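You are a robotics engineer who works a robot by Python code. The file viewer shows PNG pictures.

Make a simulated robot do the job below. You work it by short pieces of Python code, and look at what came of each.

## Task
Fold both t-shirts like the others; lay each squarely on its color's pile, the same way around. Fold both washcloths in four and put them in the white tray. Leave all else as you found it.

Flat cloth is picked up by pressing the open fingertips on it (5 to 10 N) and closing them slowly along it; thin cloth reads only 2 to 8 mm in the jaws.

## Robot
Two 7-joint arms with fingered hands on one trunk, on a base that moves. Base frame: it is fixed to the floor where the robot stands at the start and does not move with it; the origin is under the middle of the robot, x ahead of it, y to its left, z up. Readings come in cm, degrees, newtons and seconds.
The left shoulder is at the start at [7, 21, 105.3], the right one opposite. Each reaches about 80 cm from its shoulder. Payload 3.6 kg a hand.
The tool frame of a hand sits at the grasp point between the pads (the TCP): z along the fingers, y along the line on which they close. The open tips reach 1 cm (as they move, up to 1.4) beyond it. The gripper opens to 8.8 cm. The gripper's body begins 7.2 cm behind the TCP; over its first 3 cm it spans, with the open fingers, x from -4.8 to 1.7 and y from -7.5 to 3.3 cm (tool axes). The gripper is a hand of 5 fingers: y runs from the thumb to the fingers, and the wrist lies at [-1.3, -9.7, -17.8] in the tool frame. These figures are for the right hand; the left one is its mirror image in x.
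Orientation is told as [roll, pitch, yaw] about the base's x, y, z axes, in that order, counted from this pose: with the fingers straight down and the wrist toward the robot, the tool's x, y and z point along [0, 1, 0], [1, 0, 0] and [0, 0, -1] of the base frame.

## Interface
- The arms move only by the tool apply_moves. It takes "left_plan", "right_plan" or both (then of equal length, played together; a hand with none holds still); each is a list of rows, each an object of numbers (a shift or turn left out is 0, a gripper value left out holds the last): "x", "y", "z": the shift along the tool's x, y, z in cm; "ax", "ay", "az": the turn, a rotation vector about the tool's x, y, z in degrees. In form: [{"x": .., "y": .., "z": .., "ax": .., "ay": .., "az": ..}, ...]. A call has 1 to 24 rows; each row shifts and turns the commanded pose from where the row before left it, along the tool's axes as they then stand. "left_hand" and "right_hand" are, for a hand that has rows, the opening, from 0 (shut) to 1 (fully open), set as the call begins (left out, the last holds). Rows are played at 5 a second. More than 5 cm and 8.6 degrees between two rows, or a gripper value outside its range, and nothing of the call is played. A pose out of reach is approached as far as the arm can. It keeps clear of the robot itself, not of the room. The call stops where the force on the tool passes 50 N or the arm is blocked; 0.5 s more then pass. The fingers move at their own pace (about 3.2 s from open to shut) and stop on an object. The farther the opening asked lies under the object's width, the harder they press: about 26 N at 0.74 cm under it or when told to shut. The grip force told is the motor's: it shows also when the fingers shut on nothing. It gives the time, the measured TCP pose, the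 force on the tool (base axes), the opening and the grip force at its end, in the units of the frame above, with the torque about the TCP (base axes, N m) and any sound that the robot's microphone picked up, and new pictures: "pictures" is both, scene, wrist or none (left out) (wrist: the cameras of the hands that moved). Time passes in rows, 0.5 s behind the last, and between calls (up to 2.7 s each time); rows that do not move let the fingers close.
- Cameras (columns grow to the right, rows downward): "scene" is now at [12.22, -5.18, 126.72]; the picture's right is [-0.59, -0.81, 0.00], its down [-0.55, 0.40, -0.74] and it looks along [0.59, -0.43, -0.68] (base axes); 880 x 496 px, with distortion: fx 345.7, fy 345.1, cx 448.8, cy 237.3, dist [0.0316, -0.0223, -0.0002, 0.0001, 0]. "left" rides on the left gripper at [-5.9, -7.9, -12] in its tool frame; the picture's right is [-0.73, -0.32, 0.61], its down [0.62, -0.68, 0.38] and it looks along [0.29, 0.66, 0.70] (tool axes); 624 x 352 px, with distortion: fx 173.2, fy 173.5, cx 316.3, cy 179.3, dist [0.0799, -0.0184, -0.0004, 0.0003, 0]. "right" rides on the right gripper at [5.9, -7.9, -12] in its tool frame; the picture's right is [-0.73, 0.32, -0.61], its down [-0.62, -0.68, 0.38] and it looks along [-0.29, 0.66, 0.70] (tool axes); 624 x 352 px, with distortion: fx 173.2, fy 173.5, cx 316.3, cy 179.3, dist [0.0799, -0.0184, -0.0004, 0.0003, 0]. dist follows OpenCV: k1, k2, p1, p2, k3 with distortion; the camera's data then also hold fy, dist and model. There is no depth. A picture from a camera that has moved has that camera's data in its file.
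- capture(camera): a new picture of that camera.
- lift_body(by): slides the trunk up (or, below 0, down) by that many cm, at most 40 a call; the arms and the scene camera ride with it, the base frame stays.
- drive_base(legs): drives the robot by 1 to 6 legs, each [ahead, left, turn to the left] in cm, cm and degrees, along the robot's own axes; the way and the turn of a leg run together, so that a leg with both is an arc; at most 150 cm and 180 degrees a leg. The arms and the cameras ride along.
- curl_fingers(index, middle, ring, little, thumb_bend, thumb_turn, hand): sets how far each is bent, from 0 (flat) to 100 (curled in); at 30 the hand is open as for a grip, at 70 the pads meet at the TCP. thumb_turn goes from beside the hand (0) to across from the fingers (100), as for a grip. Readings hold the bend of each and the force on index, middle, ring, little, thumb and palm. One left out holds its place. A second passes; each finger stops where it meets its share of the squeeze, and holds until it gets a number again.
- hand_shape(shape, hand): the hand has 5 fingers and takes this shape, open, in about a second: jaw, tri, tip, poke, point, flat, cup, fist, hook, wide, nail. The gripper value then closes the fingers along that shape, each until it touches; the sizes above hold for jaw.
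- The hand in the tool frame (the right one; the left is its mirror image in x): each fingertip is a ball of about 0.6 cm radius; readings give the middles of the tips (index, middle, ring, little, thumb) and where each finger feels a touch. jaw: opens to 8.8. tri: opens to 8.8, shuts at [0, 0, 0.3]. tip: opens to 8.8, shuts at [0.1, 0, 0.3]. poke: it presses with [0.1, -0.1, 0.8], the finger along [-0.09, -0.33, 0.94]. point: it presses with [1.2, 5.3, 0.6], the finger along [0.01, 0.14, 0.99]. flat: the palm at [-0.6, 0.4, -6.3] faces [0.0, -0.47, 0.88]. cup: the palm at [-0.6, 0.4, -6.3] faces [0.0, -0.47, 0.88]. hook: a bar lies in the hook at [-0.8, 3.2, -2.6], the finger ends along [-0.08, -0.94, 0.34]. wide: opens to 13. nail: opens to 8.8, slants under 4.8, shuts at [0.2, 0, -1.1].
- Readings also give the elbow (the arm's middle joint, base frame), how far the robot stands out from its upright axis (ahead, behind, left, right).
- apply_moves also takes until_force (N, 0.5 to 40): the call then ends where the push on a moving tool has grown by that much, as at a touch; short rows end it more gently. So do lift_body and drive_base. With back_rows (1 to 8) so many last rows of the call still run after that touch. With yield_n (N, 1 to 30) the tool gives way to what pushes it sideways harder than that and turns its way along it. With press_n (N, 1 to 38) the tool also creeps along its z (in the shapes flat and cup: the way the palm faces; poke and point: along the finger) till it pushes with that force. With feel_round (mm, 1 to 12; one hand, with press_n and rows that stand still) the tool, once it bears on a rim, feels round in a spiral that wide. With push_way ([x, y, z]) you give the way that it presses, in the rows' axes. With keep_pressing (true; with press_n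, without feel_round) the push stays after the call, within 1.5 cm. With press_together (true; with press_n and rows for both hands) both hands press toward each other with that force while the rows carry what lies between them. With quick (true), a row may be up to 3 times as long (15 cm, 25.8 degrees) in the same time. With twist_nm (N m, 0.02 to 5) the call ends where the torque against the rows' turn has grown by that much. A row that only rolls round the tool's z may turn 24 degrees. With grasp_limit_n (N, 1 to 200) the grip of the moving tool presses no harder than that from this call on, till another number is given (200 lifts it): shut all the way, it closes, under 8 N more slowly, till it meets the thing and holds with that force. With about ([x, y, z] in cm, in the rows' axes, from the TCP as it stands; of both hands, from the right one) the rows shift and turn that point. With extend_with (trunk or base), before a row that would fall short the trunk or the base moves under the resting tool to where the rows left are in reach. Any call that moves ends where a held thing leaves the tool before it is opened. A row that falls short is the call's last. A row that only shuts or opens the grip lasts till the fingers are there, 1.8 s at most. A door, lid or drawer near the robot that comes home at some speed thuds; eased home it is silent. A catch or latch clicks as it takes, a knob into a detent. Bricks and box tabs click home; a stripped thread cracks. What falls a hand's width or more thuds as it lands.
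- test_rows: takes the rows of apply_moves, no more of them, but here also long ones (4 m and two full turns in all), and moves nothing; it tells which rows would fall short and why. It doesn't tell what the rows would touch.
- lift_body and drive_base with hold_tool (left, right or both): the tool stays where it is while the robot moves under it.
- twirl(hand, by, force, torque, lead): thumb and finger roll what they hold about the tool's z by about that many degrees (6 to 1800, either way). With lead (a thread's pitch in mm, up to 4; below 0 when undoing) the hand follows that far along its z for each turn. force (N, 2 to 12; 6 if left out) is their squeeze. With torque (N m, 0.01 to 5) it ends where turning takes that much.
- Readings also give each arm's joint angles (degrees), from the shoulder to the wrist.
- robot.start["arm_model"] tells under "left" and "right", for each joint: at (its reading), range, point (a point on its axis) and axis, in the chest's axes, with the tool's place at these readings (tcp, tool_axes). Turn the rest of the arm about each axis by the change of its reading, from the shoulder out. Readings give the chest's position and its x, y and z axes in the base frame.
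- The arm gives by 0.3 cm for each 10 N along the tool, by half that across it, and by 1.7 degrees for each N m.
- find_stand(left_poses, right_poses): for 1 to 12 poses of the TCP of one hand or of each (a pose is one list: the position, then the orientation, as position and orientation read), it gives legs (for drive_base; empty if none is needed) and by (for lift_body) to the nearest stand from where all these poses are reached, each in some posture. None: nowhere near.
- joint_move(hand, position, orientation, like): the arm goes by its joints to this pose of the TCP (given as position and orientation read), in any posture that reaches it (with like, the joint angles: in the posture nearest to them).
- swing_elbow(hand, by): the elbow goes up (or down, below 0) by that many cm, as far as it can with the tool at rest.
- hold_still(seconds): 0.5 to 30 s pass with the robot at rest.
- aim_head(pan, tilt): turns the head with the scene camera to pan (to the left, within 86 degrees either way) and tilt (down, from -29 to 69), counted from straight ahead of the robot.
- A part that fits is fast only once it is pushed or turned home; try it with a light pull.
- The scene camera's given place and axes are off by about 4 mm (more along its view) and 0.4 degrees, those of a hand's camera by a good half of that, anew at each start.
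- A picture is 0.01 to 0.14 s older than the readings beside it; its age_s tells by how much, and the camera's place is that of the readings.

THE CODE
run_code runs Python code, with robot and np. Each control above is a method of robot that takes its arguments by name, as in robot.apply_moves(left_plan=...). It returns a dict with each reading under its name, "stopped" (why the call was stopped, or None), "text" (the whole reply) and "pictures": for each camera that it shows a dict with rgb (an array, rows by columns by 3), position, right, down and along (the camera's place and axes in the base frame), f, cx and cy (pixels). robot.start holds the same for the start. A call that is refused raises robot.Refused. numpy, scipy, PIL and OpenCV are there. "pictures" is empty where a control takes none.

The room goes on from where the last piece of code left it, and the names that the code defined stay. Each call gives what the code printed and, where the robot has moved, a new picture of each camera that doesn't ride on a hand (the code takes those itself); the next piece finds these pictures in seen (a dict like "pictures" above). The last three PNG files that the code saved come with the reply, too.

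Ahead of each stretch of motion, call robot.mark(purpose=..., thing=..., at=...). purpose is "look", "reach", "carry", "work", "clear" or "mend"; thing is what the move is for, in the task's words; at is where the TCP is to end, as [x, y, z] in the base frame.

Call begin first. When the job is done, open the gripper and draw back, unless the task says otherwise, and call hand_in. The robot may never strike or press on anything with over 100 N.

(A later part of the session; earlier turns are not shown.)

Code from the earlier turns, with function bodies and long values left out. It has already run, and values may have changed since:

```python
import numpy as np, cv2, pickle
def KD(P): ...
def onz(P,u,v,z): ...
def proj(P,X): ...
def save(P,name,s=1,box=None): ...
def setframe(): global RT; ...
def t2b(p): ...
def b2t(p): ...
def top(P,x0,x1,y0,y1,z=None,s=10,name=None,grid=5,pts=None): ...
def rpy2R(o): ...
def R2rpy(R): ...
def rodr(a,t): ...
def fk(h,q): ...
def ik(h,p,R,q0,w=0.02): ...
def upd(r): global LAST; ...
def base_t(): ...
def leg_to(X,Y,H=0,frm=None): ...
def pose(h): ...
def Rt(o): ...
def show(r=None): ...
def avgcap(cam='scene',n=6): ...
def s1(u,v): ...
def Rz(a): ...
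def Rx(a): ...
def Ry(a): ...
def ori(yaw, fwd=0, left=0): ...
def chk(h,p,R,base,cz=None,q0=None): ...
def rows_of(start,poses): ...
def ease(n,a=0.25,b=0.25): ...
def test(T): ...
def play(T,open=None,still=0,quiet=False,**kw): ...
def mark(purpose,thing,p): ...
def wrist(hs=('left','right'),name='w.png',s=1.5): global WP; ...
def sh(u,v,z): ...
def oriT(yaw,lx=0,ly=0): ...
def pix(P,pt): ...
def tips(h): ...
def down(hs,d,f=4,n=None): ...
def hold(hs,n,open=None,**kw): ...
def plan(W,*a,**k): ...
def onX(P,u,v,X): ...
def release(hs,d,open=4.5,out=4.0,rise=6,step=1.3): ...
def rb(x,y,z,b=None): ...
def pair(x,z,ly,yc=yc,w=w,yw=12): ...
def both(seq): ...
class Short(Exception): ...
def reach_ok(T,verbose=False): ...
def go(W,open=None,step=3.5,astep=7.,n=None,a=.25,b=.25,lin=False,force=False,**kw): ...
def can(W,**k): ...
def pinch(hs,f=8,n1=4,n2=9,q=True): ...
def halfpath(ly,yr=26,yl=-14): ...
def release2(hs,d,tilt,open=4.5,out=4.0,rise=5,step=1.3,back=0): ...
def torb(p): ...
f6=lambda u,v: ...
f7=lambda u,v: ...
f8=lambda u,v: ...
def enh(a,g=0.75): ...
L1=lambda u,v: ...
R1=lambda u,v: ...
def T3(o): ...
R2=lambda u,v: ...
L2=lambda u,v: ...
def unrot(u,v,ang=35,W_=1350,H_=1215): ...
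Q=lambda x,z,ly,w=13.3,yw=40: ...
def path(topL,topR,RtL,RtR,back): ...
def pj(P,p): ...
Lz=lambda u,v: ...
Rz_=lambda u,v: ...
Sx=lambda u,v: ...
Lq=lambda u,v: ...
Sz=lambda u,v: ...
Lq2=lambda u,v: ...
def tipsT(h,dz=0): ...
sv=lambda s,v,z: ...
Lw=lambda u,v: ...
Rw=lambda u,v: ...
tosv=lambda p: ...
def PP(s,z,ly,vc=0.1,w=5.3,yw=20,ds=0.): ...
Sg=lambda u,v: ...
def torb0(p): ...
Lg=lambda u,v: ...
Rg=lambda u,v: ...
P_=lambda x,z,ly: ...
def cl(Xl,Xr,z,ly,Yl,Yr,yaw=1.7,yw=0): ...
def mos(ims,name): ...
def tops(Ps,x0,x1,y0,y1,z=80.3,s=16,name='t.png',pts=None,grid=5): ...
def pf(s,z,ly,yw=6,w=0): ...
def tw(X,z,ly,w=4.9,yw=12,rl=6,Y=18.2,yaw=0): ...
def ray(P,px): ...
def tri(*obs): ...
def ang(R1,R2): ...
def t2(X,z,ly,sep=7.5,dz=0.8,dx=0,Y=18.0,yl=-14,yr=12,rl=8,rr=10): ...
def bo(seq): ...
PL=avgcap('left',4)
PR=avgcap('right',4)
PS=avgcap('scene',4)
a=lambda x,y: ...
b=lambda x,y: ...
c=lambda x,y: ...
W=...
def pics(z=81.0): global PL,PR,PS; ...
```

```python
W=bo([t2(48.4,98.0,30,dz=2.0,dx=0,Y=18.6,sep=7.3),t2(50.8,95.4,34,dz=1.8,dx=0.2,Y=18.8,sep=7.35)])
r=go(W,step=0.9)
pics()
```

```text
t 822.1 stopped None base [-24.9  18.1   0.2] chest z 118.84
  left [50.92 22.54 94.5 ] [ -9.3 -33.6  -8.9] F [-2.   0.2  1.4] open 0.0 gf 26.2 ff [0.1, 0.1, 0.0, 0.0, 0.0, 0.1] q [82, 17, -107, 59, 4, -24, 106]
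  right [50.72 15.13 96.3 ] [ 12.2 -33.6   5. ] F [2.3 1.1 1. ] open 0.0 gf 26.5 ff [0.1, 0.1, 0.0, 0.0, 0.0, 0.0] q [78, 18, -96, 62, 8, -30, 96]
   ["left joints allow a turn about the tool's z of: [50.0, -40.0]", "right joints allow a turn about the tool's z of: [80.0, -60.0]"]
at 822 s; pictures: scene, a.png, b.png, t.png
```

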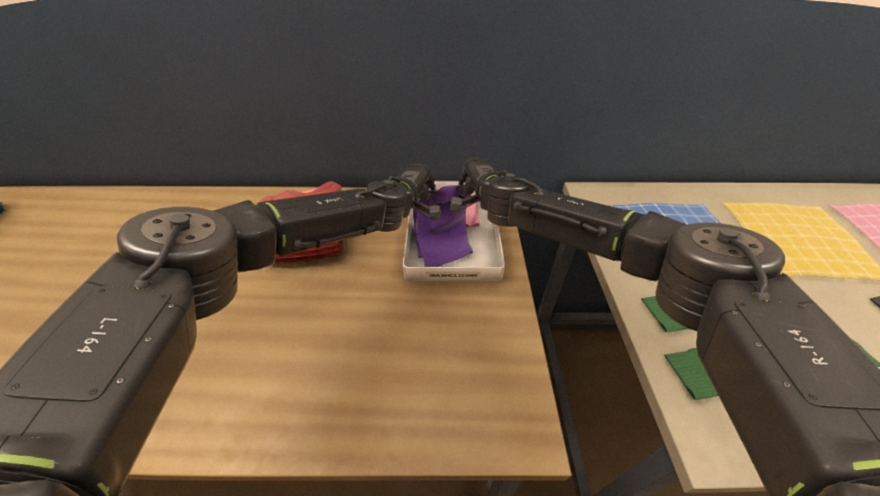

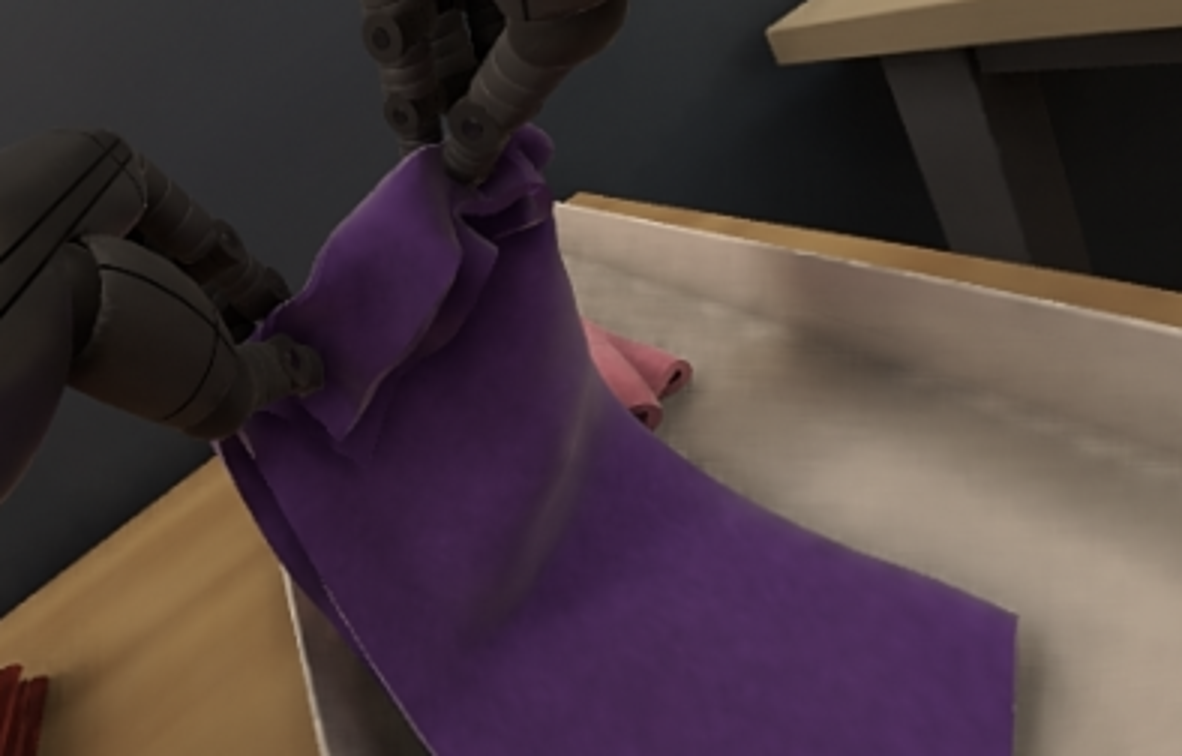

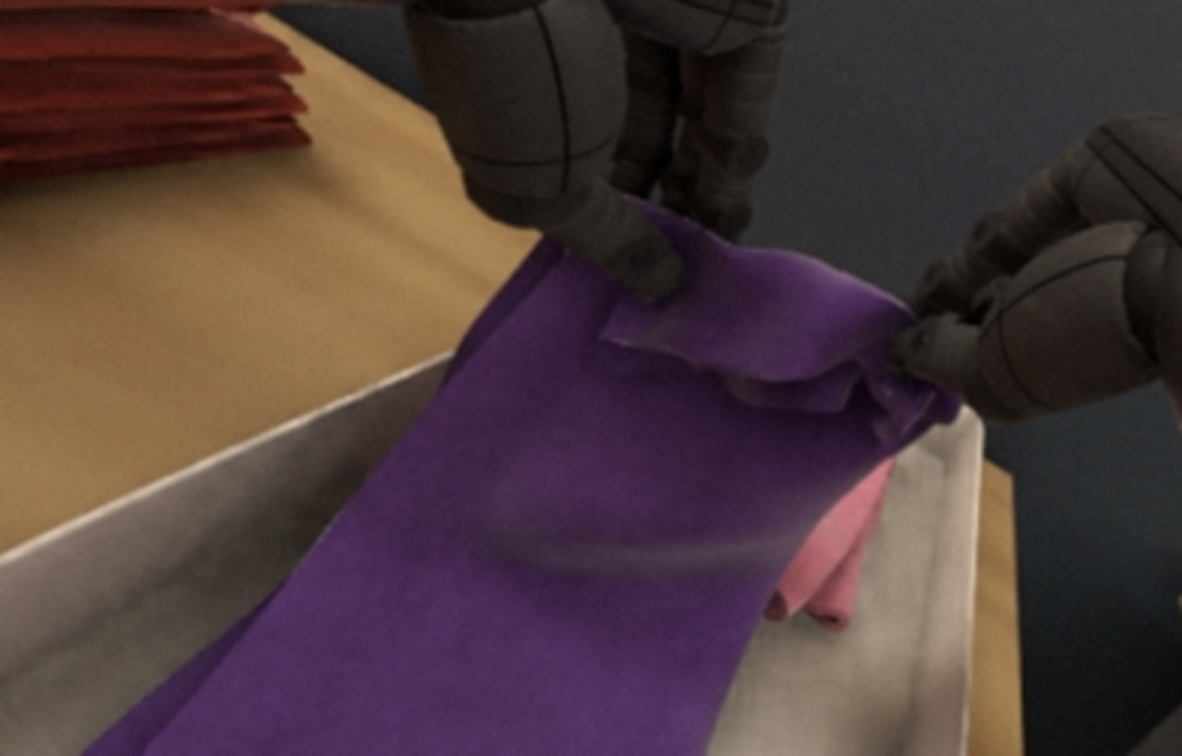

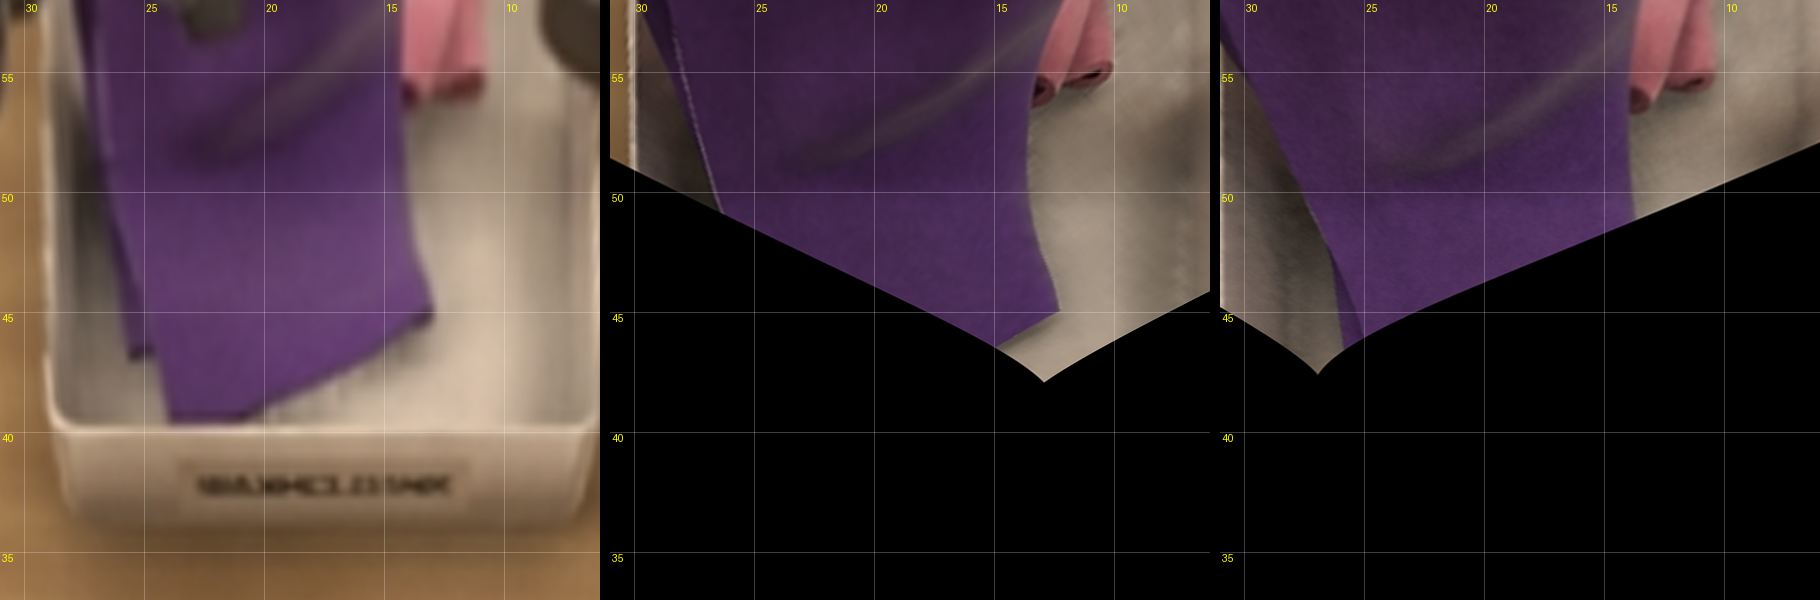

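```python
W=bo([t2(51.2,92.2,32,dz=1.8,dx=0,Y=19.0,sep=7.35),t2(49.8,89.4,24,dz=1.5,dx=0,Y=19.1,sep=7.45),t2(47.6,87.2,14,dz=1.0,dx=-0.2,Y=19.0,sep=7.5)])
r=go(W,step=1.1)
pics()
```

```text
t 825.6 stopped None base [-24.9  18.1   0.2] chest z 118.66
  left [47.51 22.64 86.65] [ -8.4 -14.  -11.7] F [ 0.1 -0.2  0.4] open 0.0 gf 25.5 ff [0.1, 0.1, 0.1, 0.1, 0.0, 0.0] q [90, 7, -136, 51, 56, -12, 85]
  right [47.67 15.22 87.67] [ 10.1 -13.8   9.6] F [1.2 1.  0.4] open 0.0 gf 26.4 ff [0.0, 0.1, 0.0, 0.0, 0.0, 0.0] q [85, 11, -119, 52, 56, -20, 72]
   ["left joints allow a turn about the tool's z of: [40.0, -50.0]", "right joints allow a turn about the tool's z of: [60.0, 0.0]"]
at 826 s; pictures: scene, a.png, b.png, t.png
```

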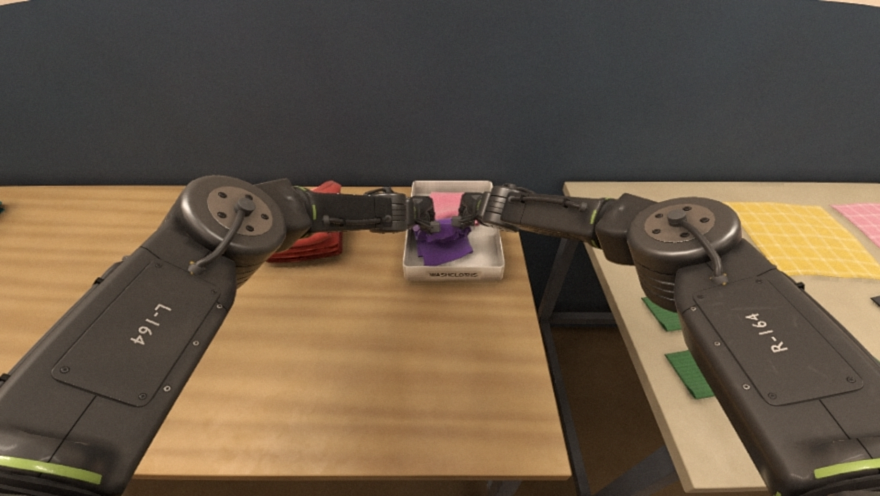

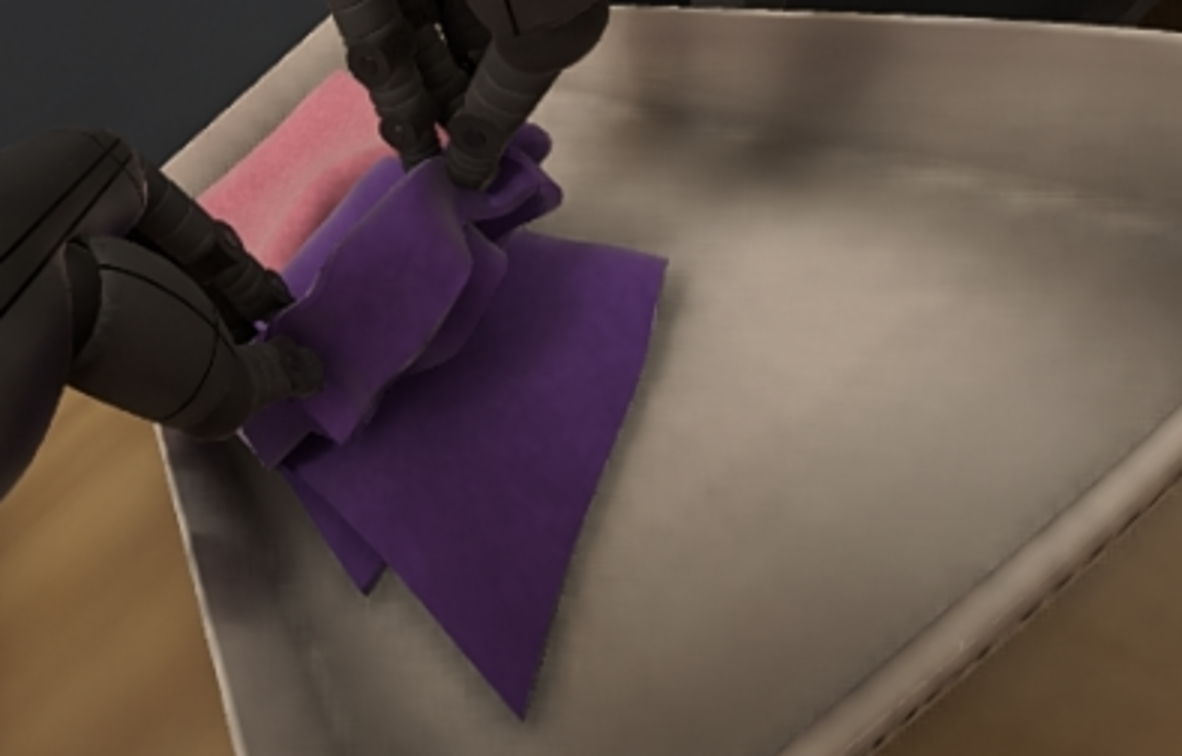

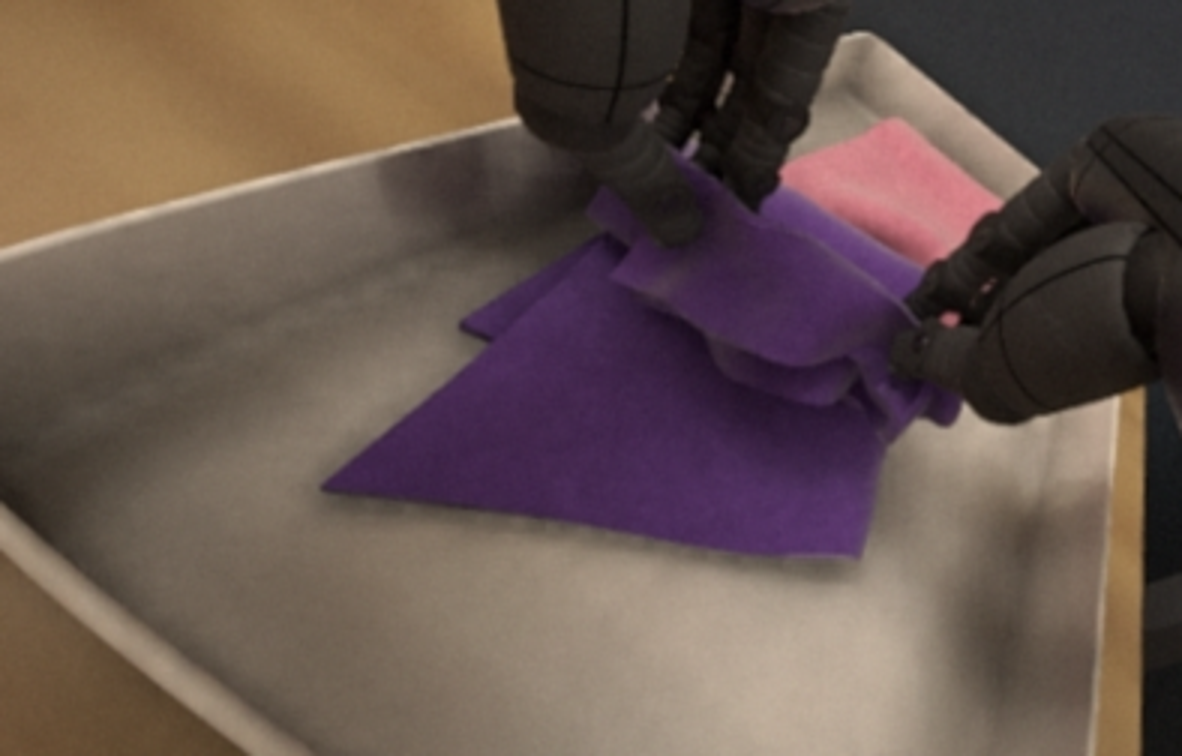

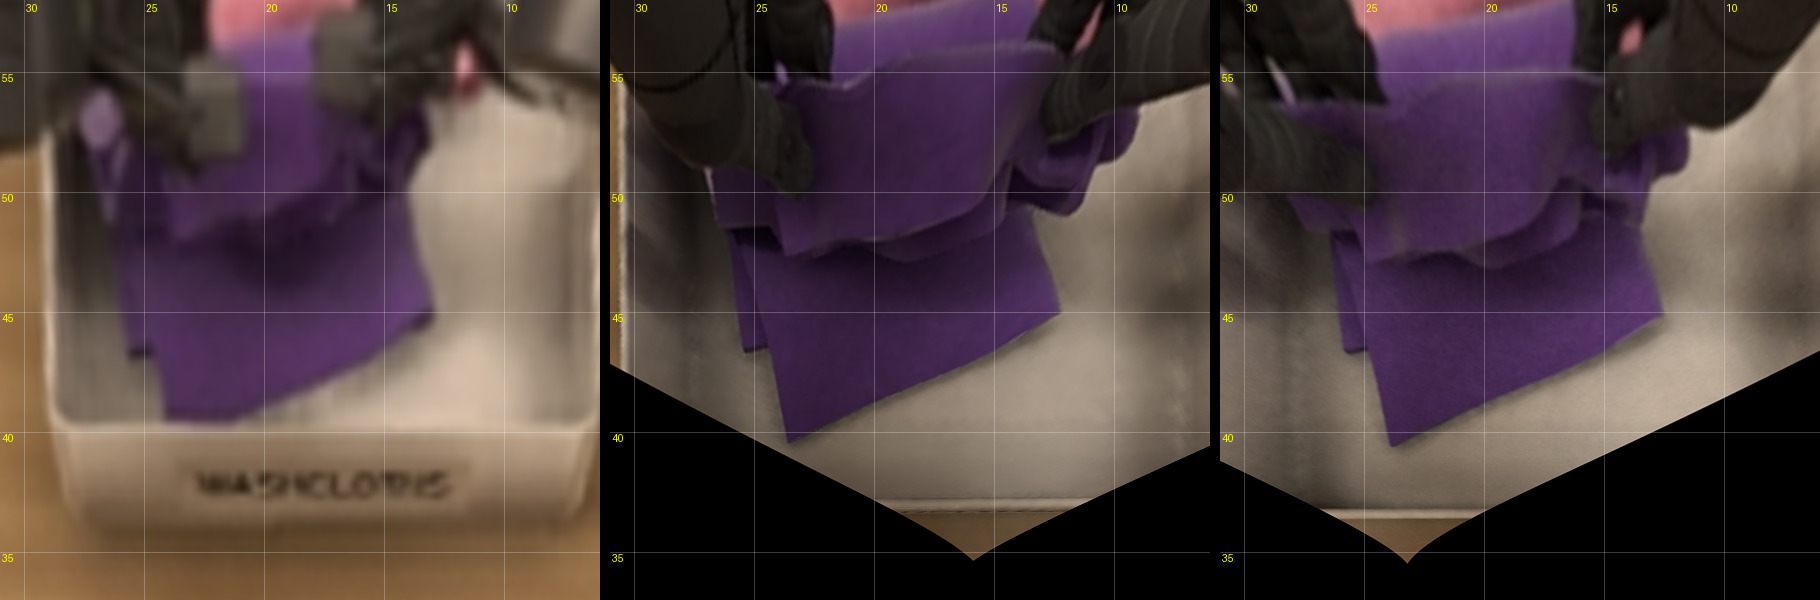

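```python
W=bo([t2(46.3,86.0,8,dz=0.5,dx=-1.0,Y=19.1,sep=7.45,yl=-10,yr=14,rl=9,rr=10),t2(45.7,84.4,4,dz=0.0,dx=-1.3,Y=19.1,sep=7.45,yl=-8,yr=15,rl=10,rr=10)])
can(W,step=0.8)
r=go(W,step=0.8,astep=3)
pics()
print(np.round(tipsT('left'),1),np.round(tipsT('right'),1))
```

```text
6 rows: every row is in reach
t 827.3 stopped None base [-24.9  18.1   0.2] chest z 118.81
  left [44.99 22.87 84.35] [-10.2  -4.2  -7.4] F [ 1.1 -1.9  0.4] open 0.0 gf 26.1 ff [0.0, 0.0, 0.0, 0.0, 0.0, 0.0] q [88, 7, -133, 51, 84, -18, 61]
  right [46.32 15.37 84.37] [10.  -4.1 14.4] F [0.4 2.  1.7] open 0.0 gf 26.1 ff [0.1, 0.1, 0.0, 0.0, 0.0, 0.0] q [79, 7, -111, 39, 91, -26, 28]
   ["left joints allow a turn about the tool's z of: [0.0, -50.0]", "right joints allow a turn about the tool's z of: [40.0, 0.0]"]
[[45.1 22.2 84.1]
 [45.2 23.7 83.8]
 [45.2 25.1 83.9]
 [45.4 26.5 84.7]
 [43.6 22.8 83.9]] [[46.5 16.1 84.1]
 [46.6 14.5 83.8]
 [46.8 13.1 83.8]
 [47.2 11.8 84.8]
 [45.4 15.6 84.2]]
at 827 s; pictures: scene, a.png, b.png, t.png
```

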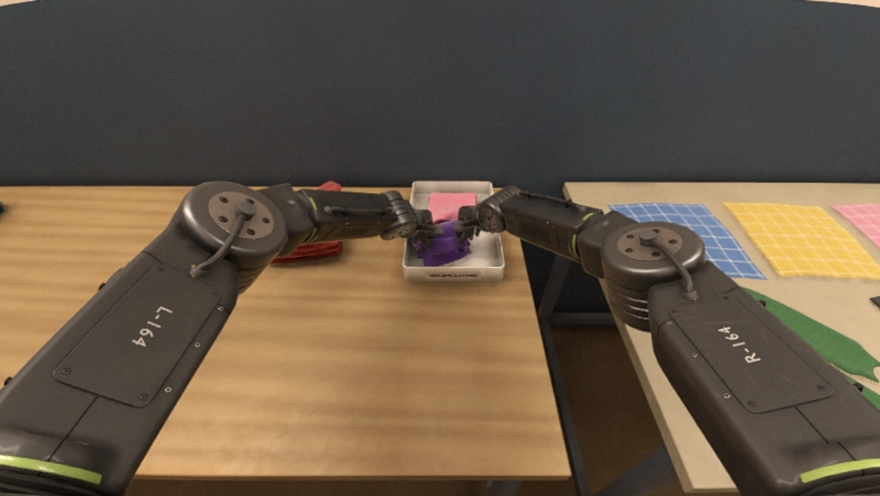

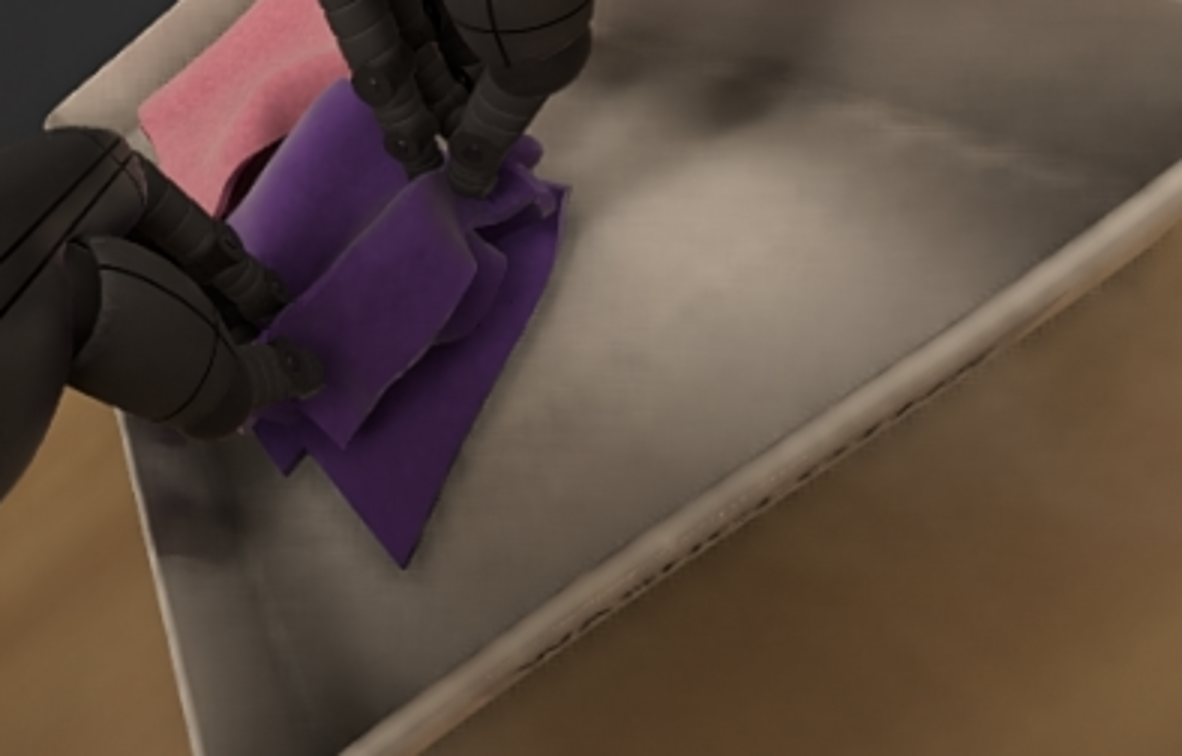

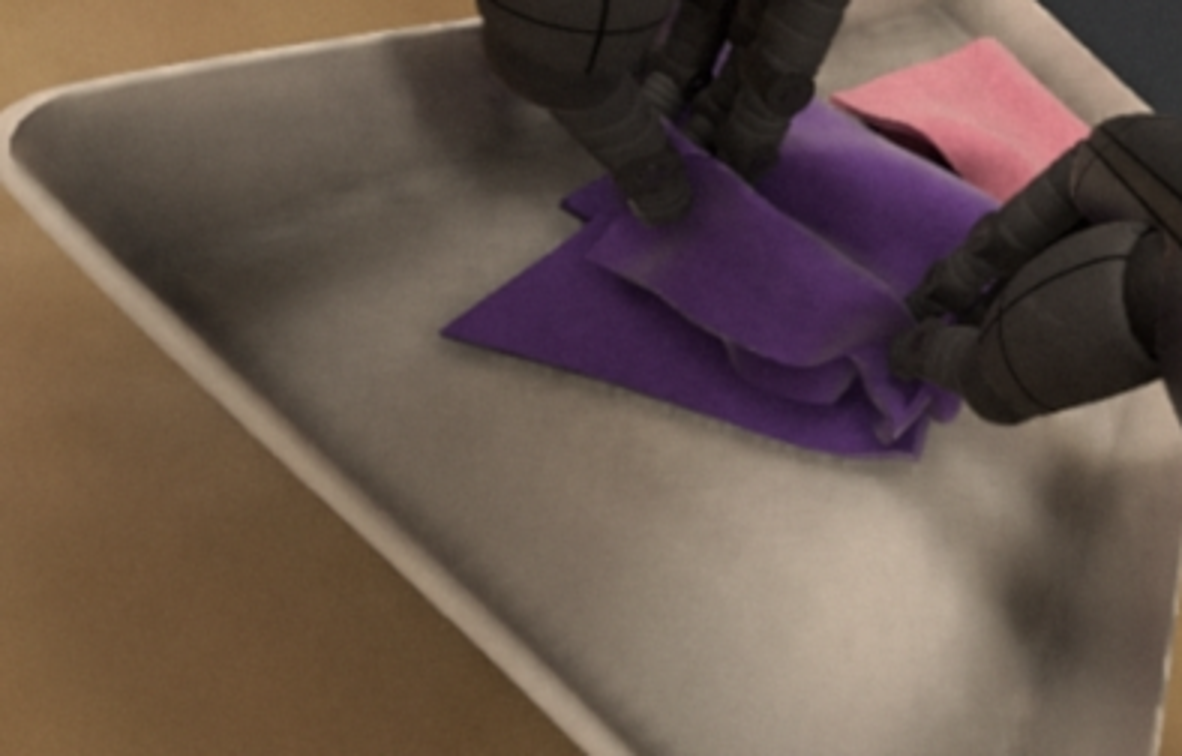

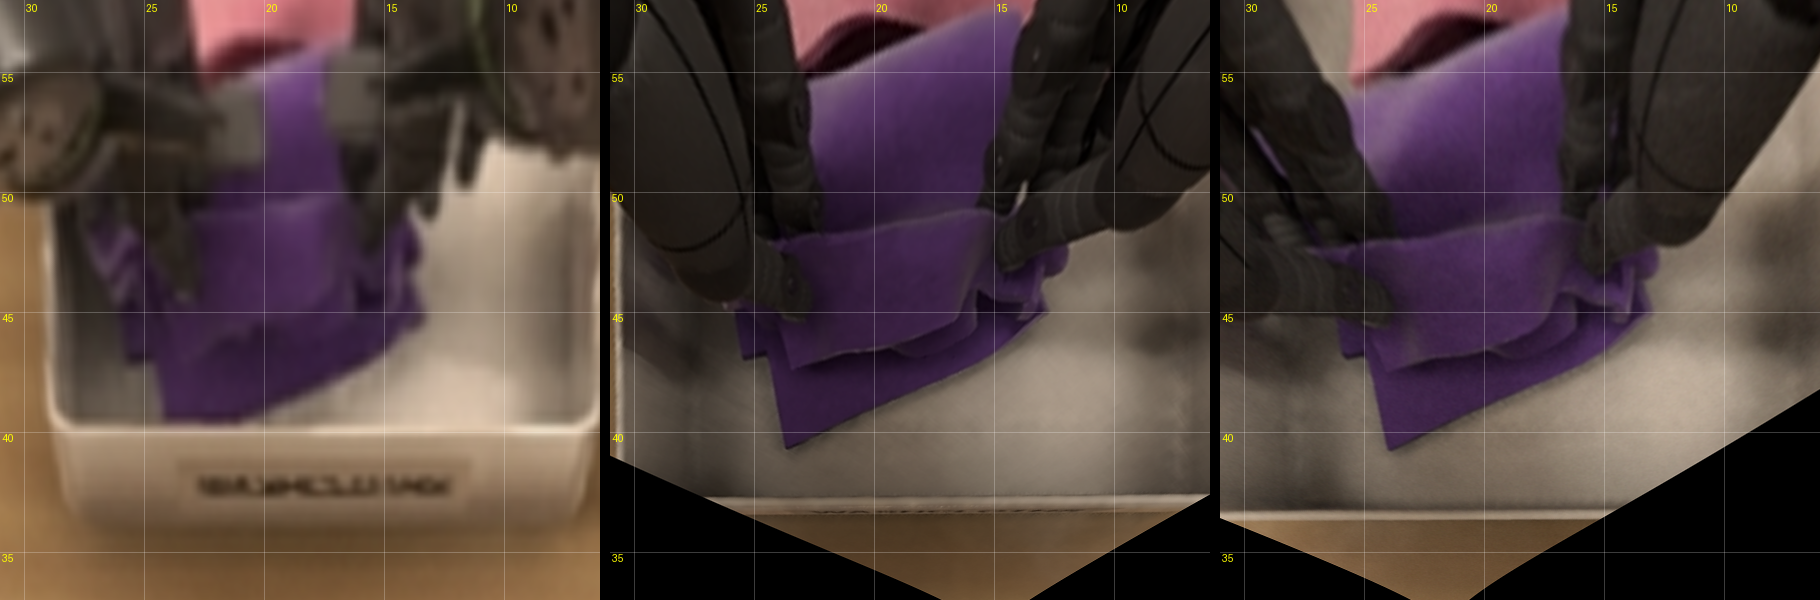

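```python
mark("clear","purple washcloth",(43,19,92))
W=bo([t2(45.3,84.1,4,dz=0,dx=-1.4,Y=18.9,sep=8.1,yl=-8,yr=15,rl=10,rr=10),t2(44.7,84.2,4,dz=0,dx=-1.4,Y=18.75,sep=8.8,yl=-8,yr=15,rl=10,rr=10)])
r=go(W,open=3.4,n=7,quiet=True)
W=bo([t2(44.2,86.5,6,dz=0,dx=-1.2,Y=18.6,sep=9.4,yl=-8,yr=14,rl=10,rr=10),t2(42.0,92,10,dz=0,dx=0,Y=18.5,sep=13,yl=-8,yr=10,rl=10,rr=10)])
r=go(W,step=1.8)
pics(81.8)
```

```text
t 832.2 stopped None base [-24.9  18.1   0.2] chest z 118.82
  left [41.91 24.95 92.03] [-10.2 -10.1  -6.1] F [ 0.1  0.  -0.1] open 3.47 gf 0.1 ff [0.0, 0.0, 0.0, 0.1, 0.1, 0.0] q [94, 24, -118, 79, 48, -33, 84]
  right [42.   12.09 92.02] [ 10.2 -10.1   8.5] F [1.3 0.5 0.2] open 3.53 gf 0.1 ff [0.0, 0.0, 0.1, 0.0, 0.1, 0.0] q [92, 25, -116, 79, 49, -32, 80]
   ["left joints allow a turn about the tool's z of: [80.0, -90.0]", "right joints allow a turn about the tool's z of: [90.0, -20.0]"]
at 832 s; pictures: scene, a.png, b.png, t.png
```

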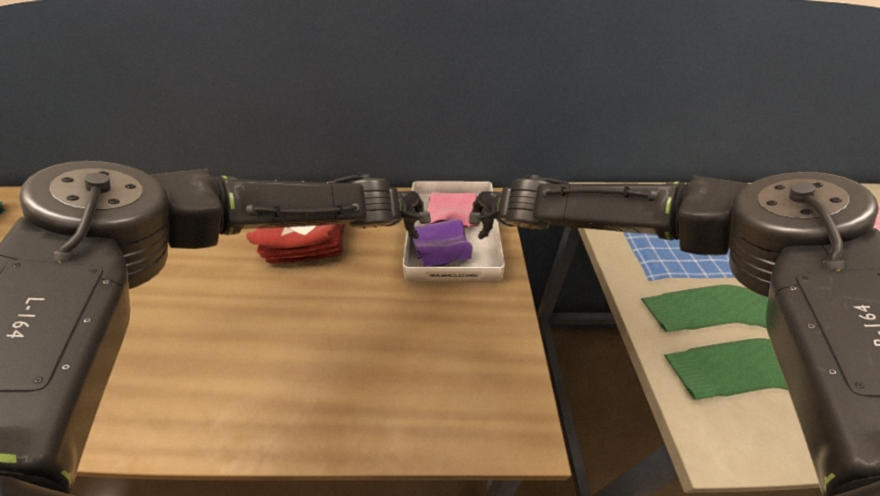

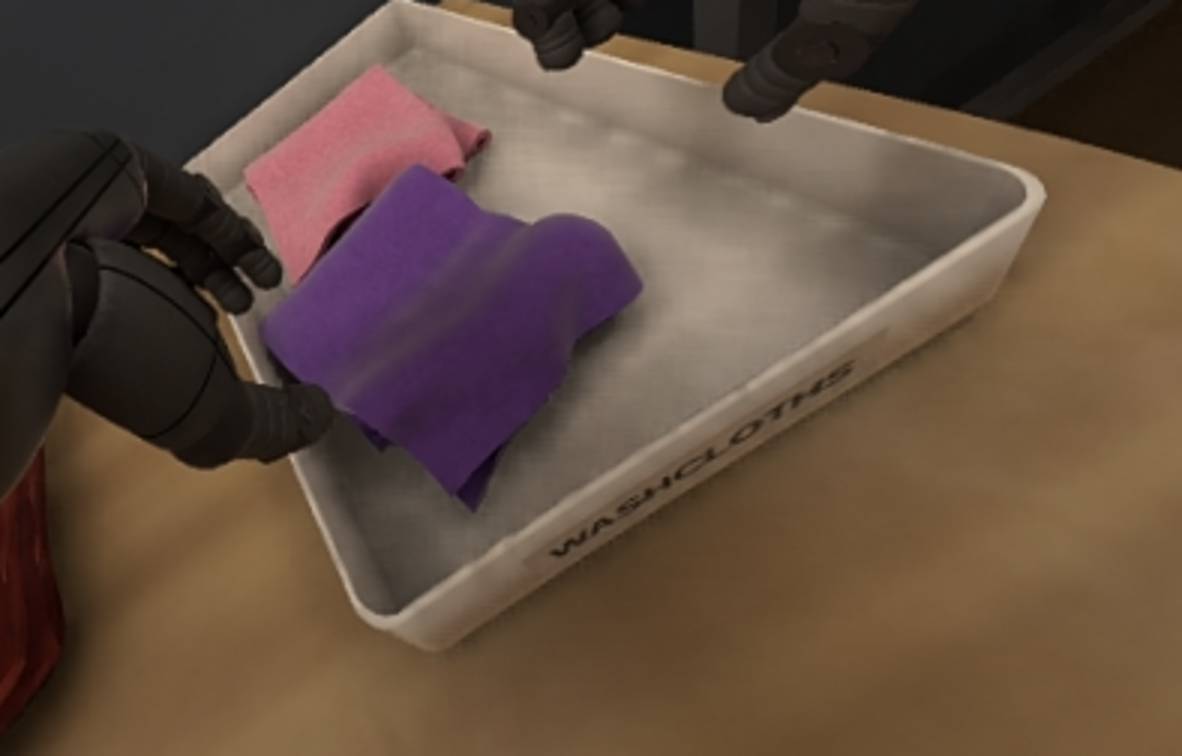

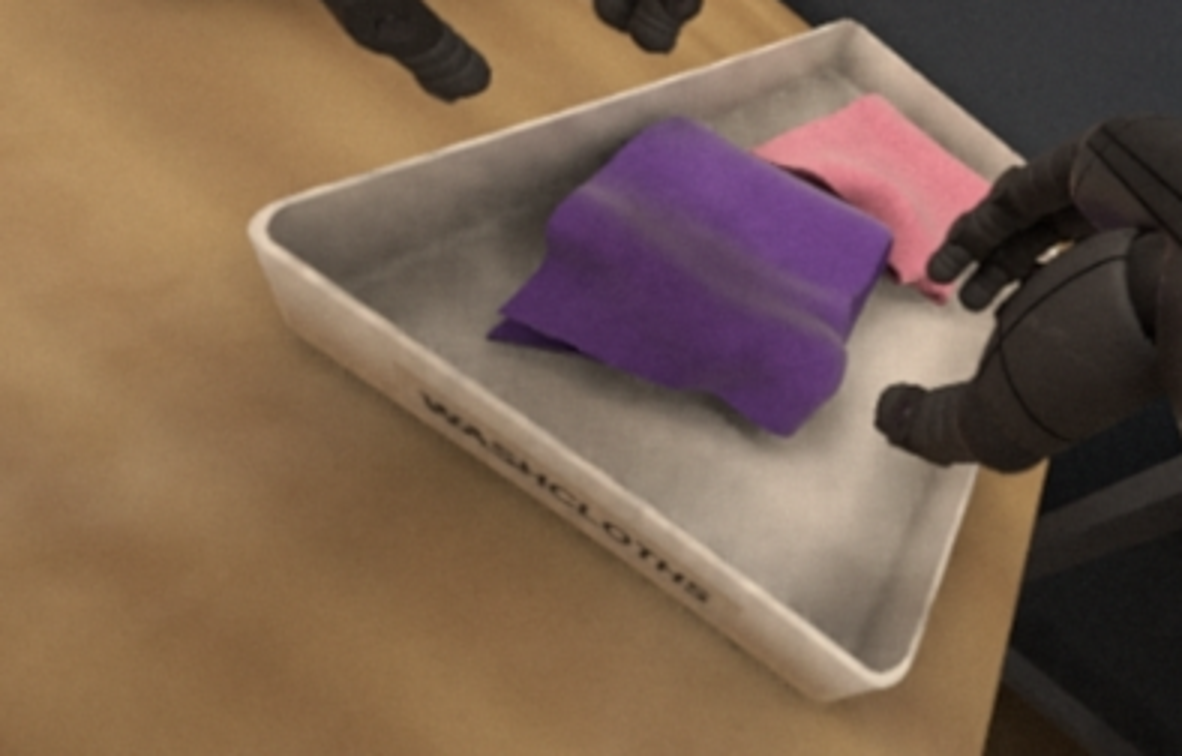

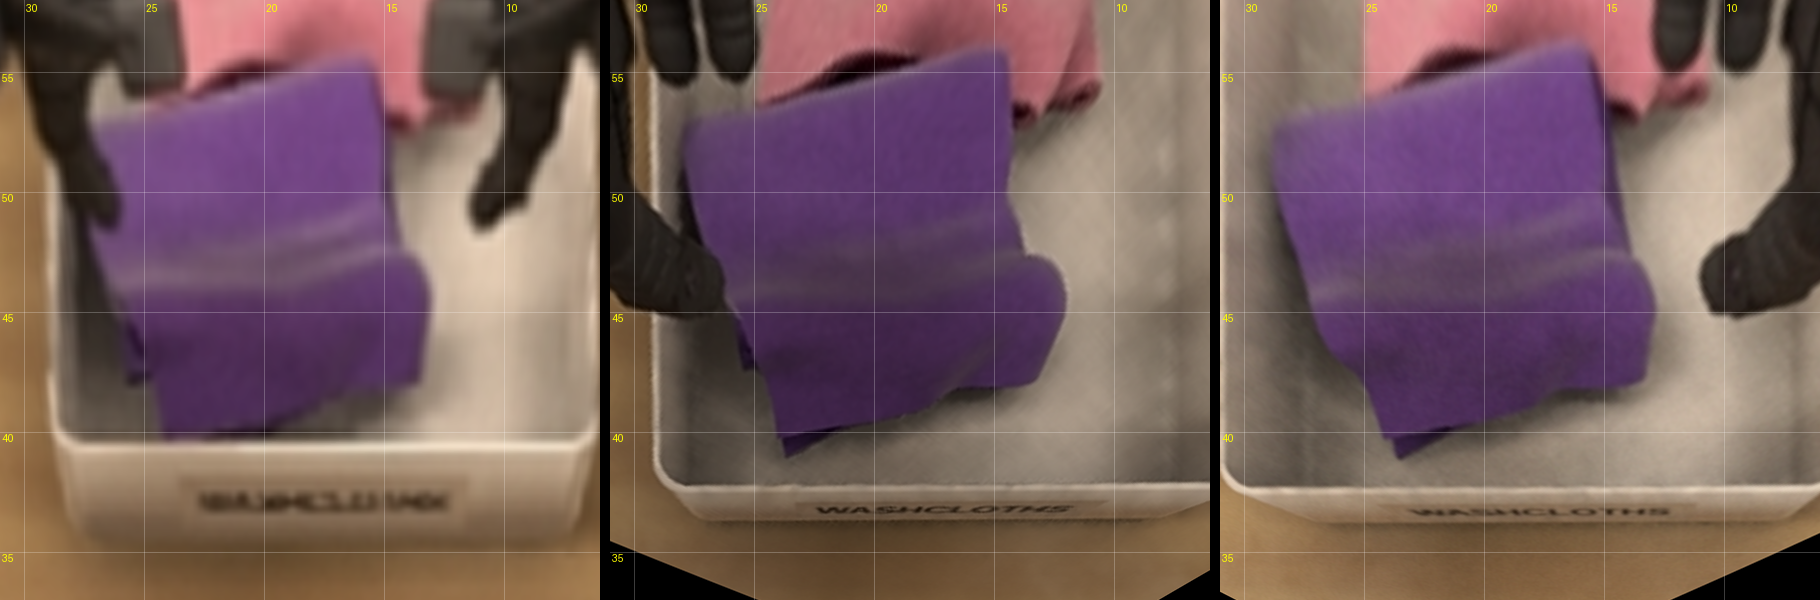

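```python
a=lambda x,y:(230+x/3,100+y/3); b=lambda x,y:(0+x/3,100+y/3)
print('top left corner',tri((PL,a(451,495)),(PR,b(500,312))))
print('L bottom',tri((PL,a(474,513)),(PR,b(486,337))))
print('top spine',tri((PL,a(641,287)),(PR,b(788,436))))
print('fold right',tri((PL,a(418,164)),(PR,b(892,235))))
print('fold left',tri((PL,a(262,325)),(PR,b(672,117))))
print('ridge right',tri((PL,a(560,213)),(PR,b(843,345))))
print('ridge left',tri((PL,a(338,400)),(PR,b(580,190))))
print('pink far right',tri((PL,a(378,64)),(PR,b(1000,185))))
print('pink near left',tri((PL,a(293,282)),(PR,b(752,150))))
print('pink far left',tri((PL,a(245,175)),(PR,b(872,94))))
save(PL,'a.png',7,(295,110,465,285));save(PR,'b.png',7,(150,120,345,260))
```

```text
top left corner (array([39.6, 24. , 82. ]), array([0., 0.]))
L bottom (array([39. , 23.7, 81.5]), array([0.01, 0.01]))
top spine (array([42.2, 13.3, 81.7]), array([0.06, 0.06]))
fold right (array([52.7, 15.4, 84.5]), array([0.12, 0.12]))
fold left (array([49.7, 26.9, 84.6]), array([0.08, 0.08]))
ridge right (array([44.8, 13.9, 85. ]), array([0.13, 0.13]))
ridge left (array([43.7, 25.4, 84.6]), array([0.09, 0.09]))
pink far right (array([61.2, 12.3, 86. ]), array([0.35, 0.35]))
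pink near left (array([53.5, 24.7, 82.2]), array([0.1, 0.1]))
pink far left (array([64.5, 23.3, 83.4]), array([0.18, 0.18]))
at 832 s; pictures: a.png, b.png
```

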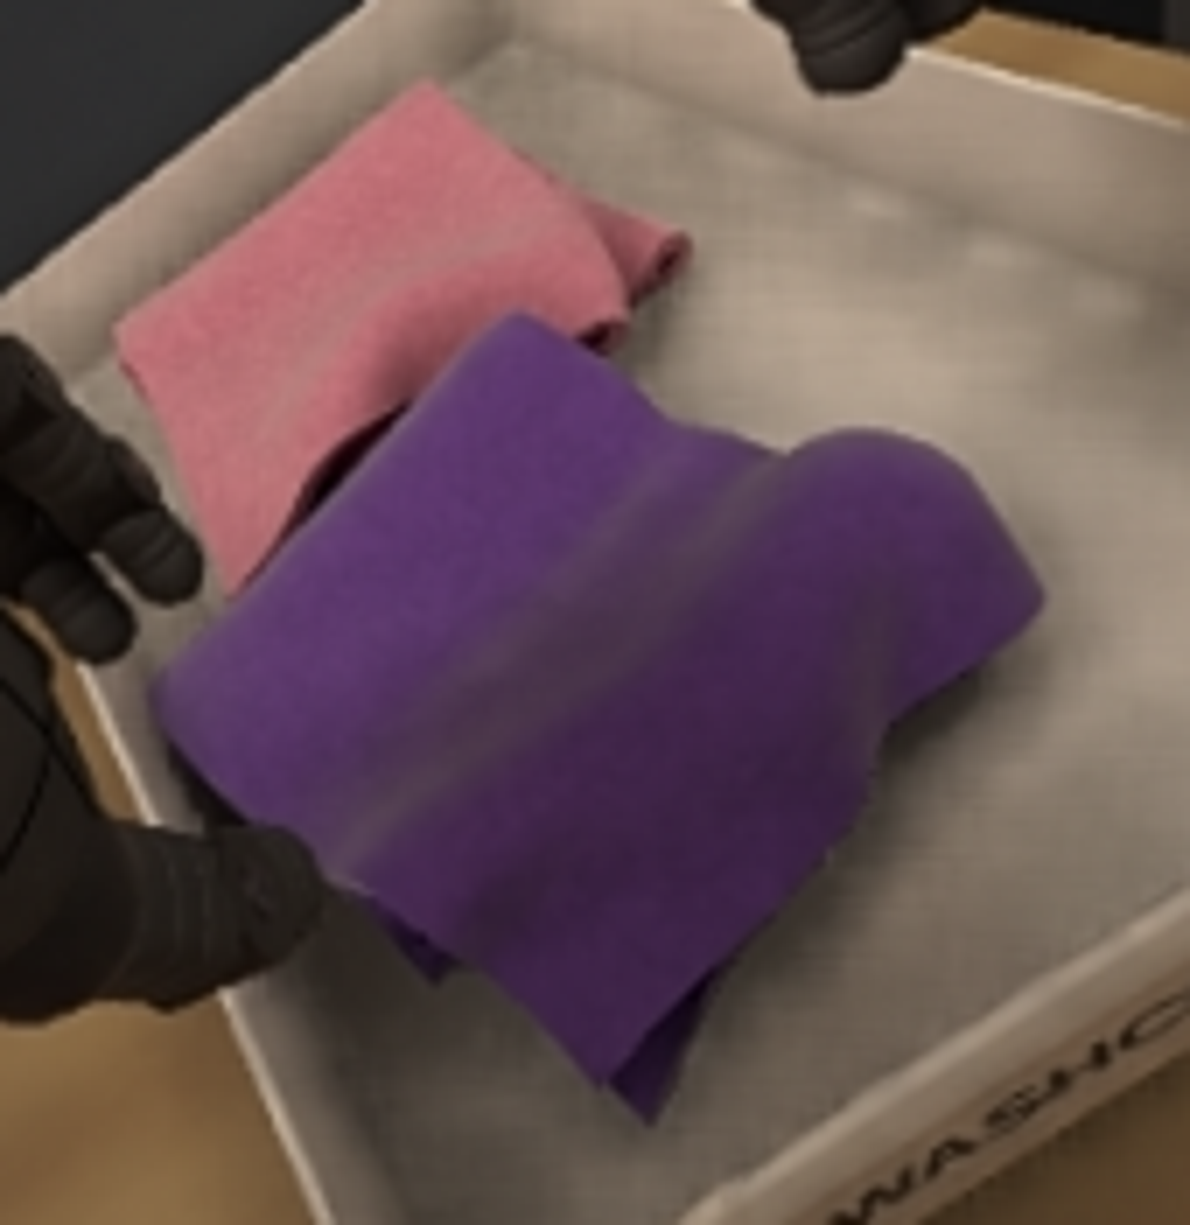

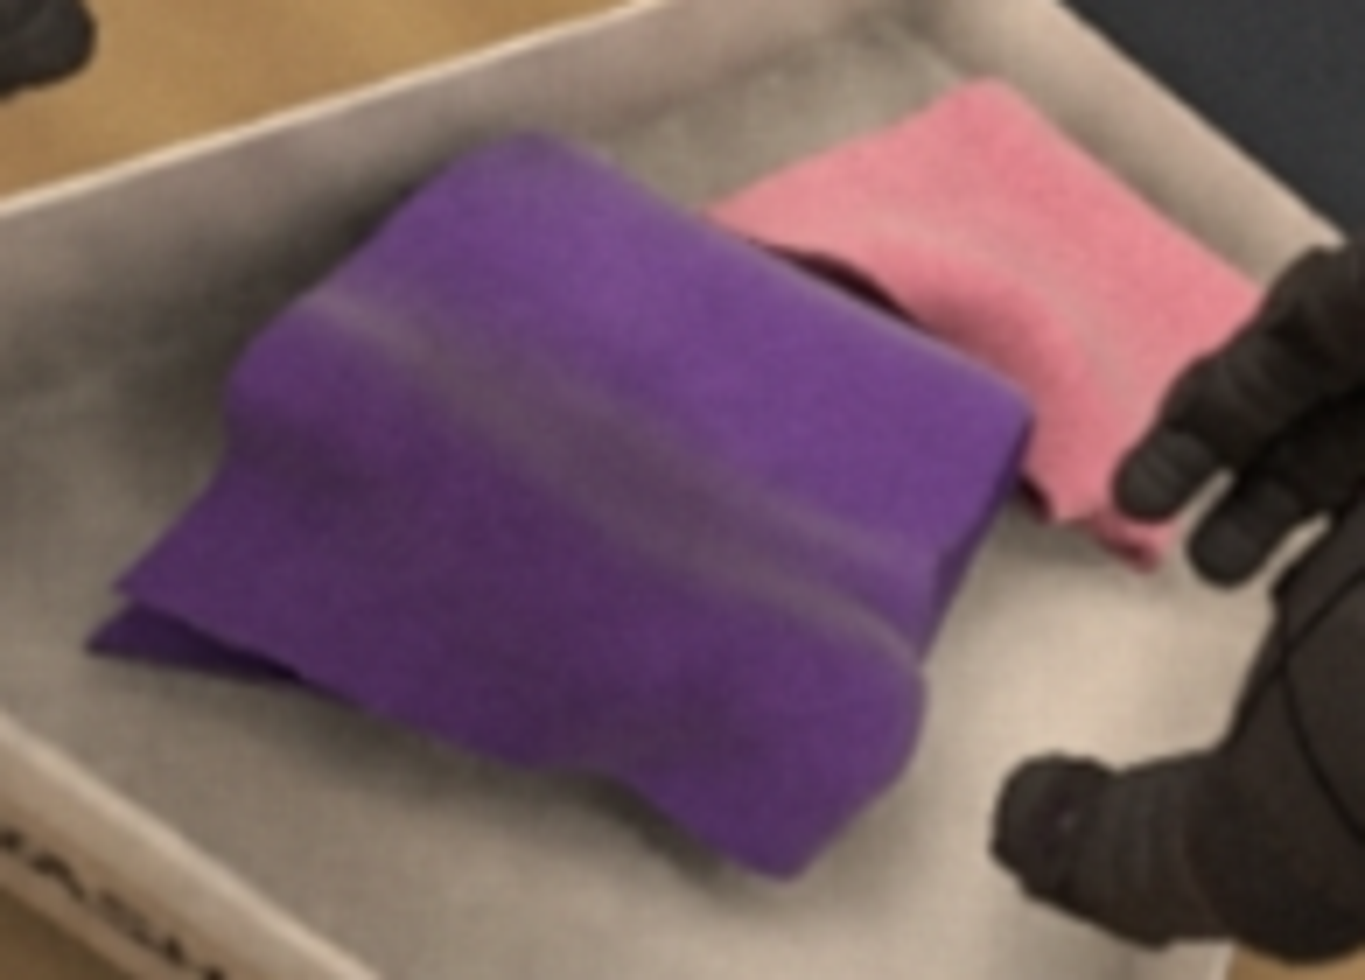

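```python
for ly in (2,5,8,12):
    W=bo([t2(46.9,86.4,ly+2,dz=0.2,dx=-1.6,Y=19.45,sep=7.6,yl=-6,yr=17,rl=10,rr=9),t2(48.1,82.2,ly,dz=0,dx=-1.9,Y=19.5,sep=7.5,yl=-6,yr=17,rl=10,rr=9)])
    print(ly,can(W,step=1.5))
```

```text
11 rows: right hand would fall short: row 8, 9, 10, 11 (row 8: the arm is stretched; short by 0.6 cm and 0.0 degrees; the last pose is in reach with the trunk moved by -10.0 cm; with extend_with the robot looks for a place from which the rows are in reach)
2 False
11 rows: right hand would fall short: row 9, 10, 11 (row 9: the arm is stretched; short by 1.0 cm and 0.0 degrees; the last pose is in reach with the trunk moved by -10.0 cm; with extend_with the robot looks for a place from which the rows are in reach)
5 False
11 rows: right hand would fall short: row 10, 11 (row 10: the arm is stretched; short by 0.9 cm and 0.0 degrees; the last pose is in reach with the trunk moved by -5.0 cm; with extend_with the robot looks for a place from which the rows are in reach)
8 False
11 rows: right hand would fall short: row 11 (row 11: the arm is stretched; short by 0.5 cm and 0.0 degrees; the last pose is in reach with the trunk moved by -5.0 cm; with extend_with the robot looks for a place from which the rows are in reach)
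12 False
at 832 s; pictures: scene
```

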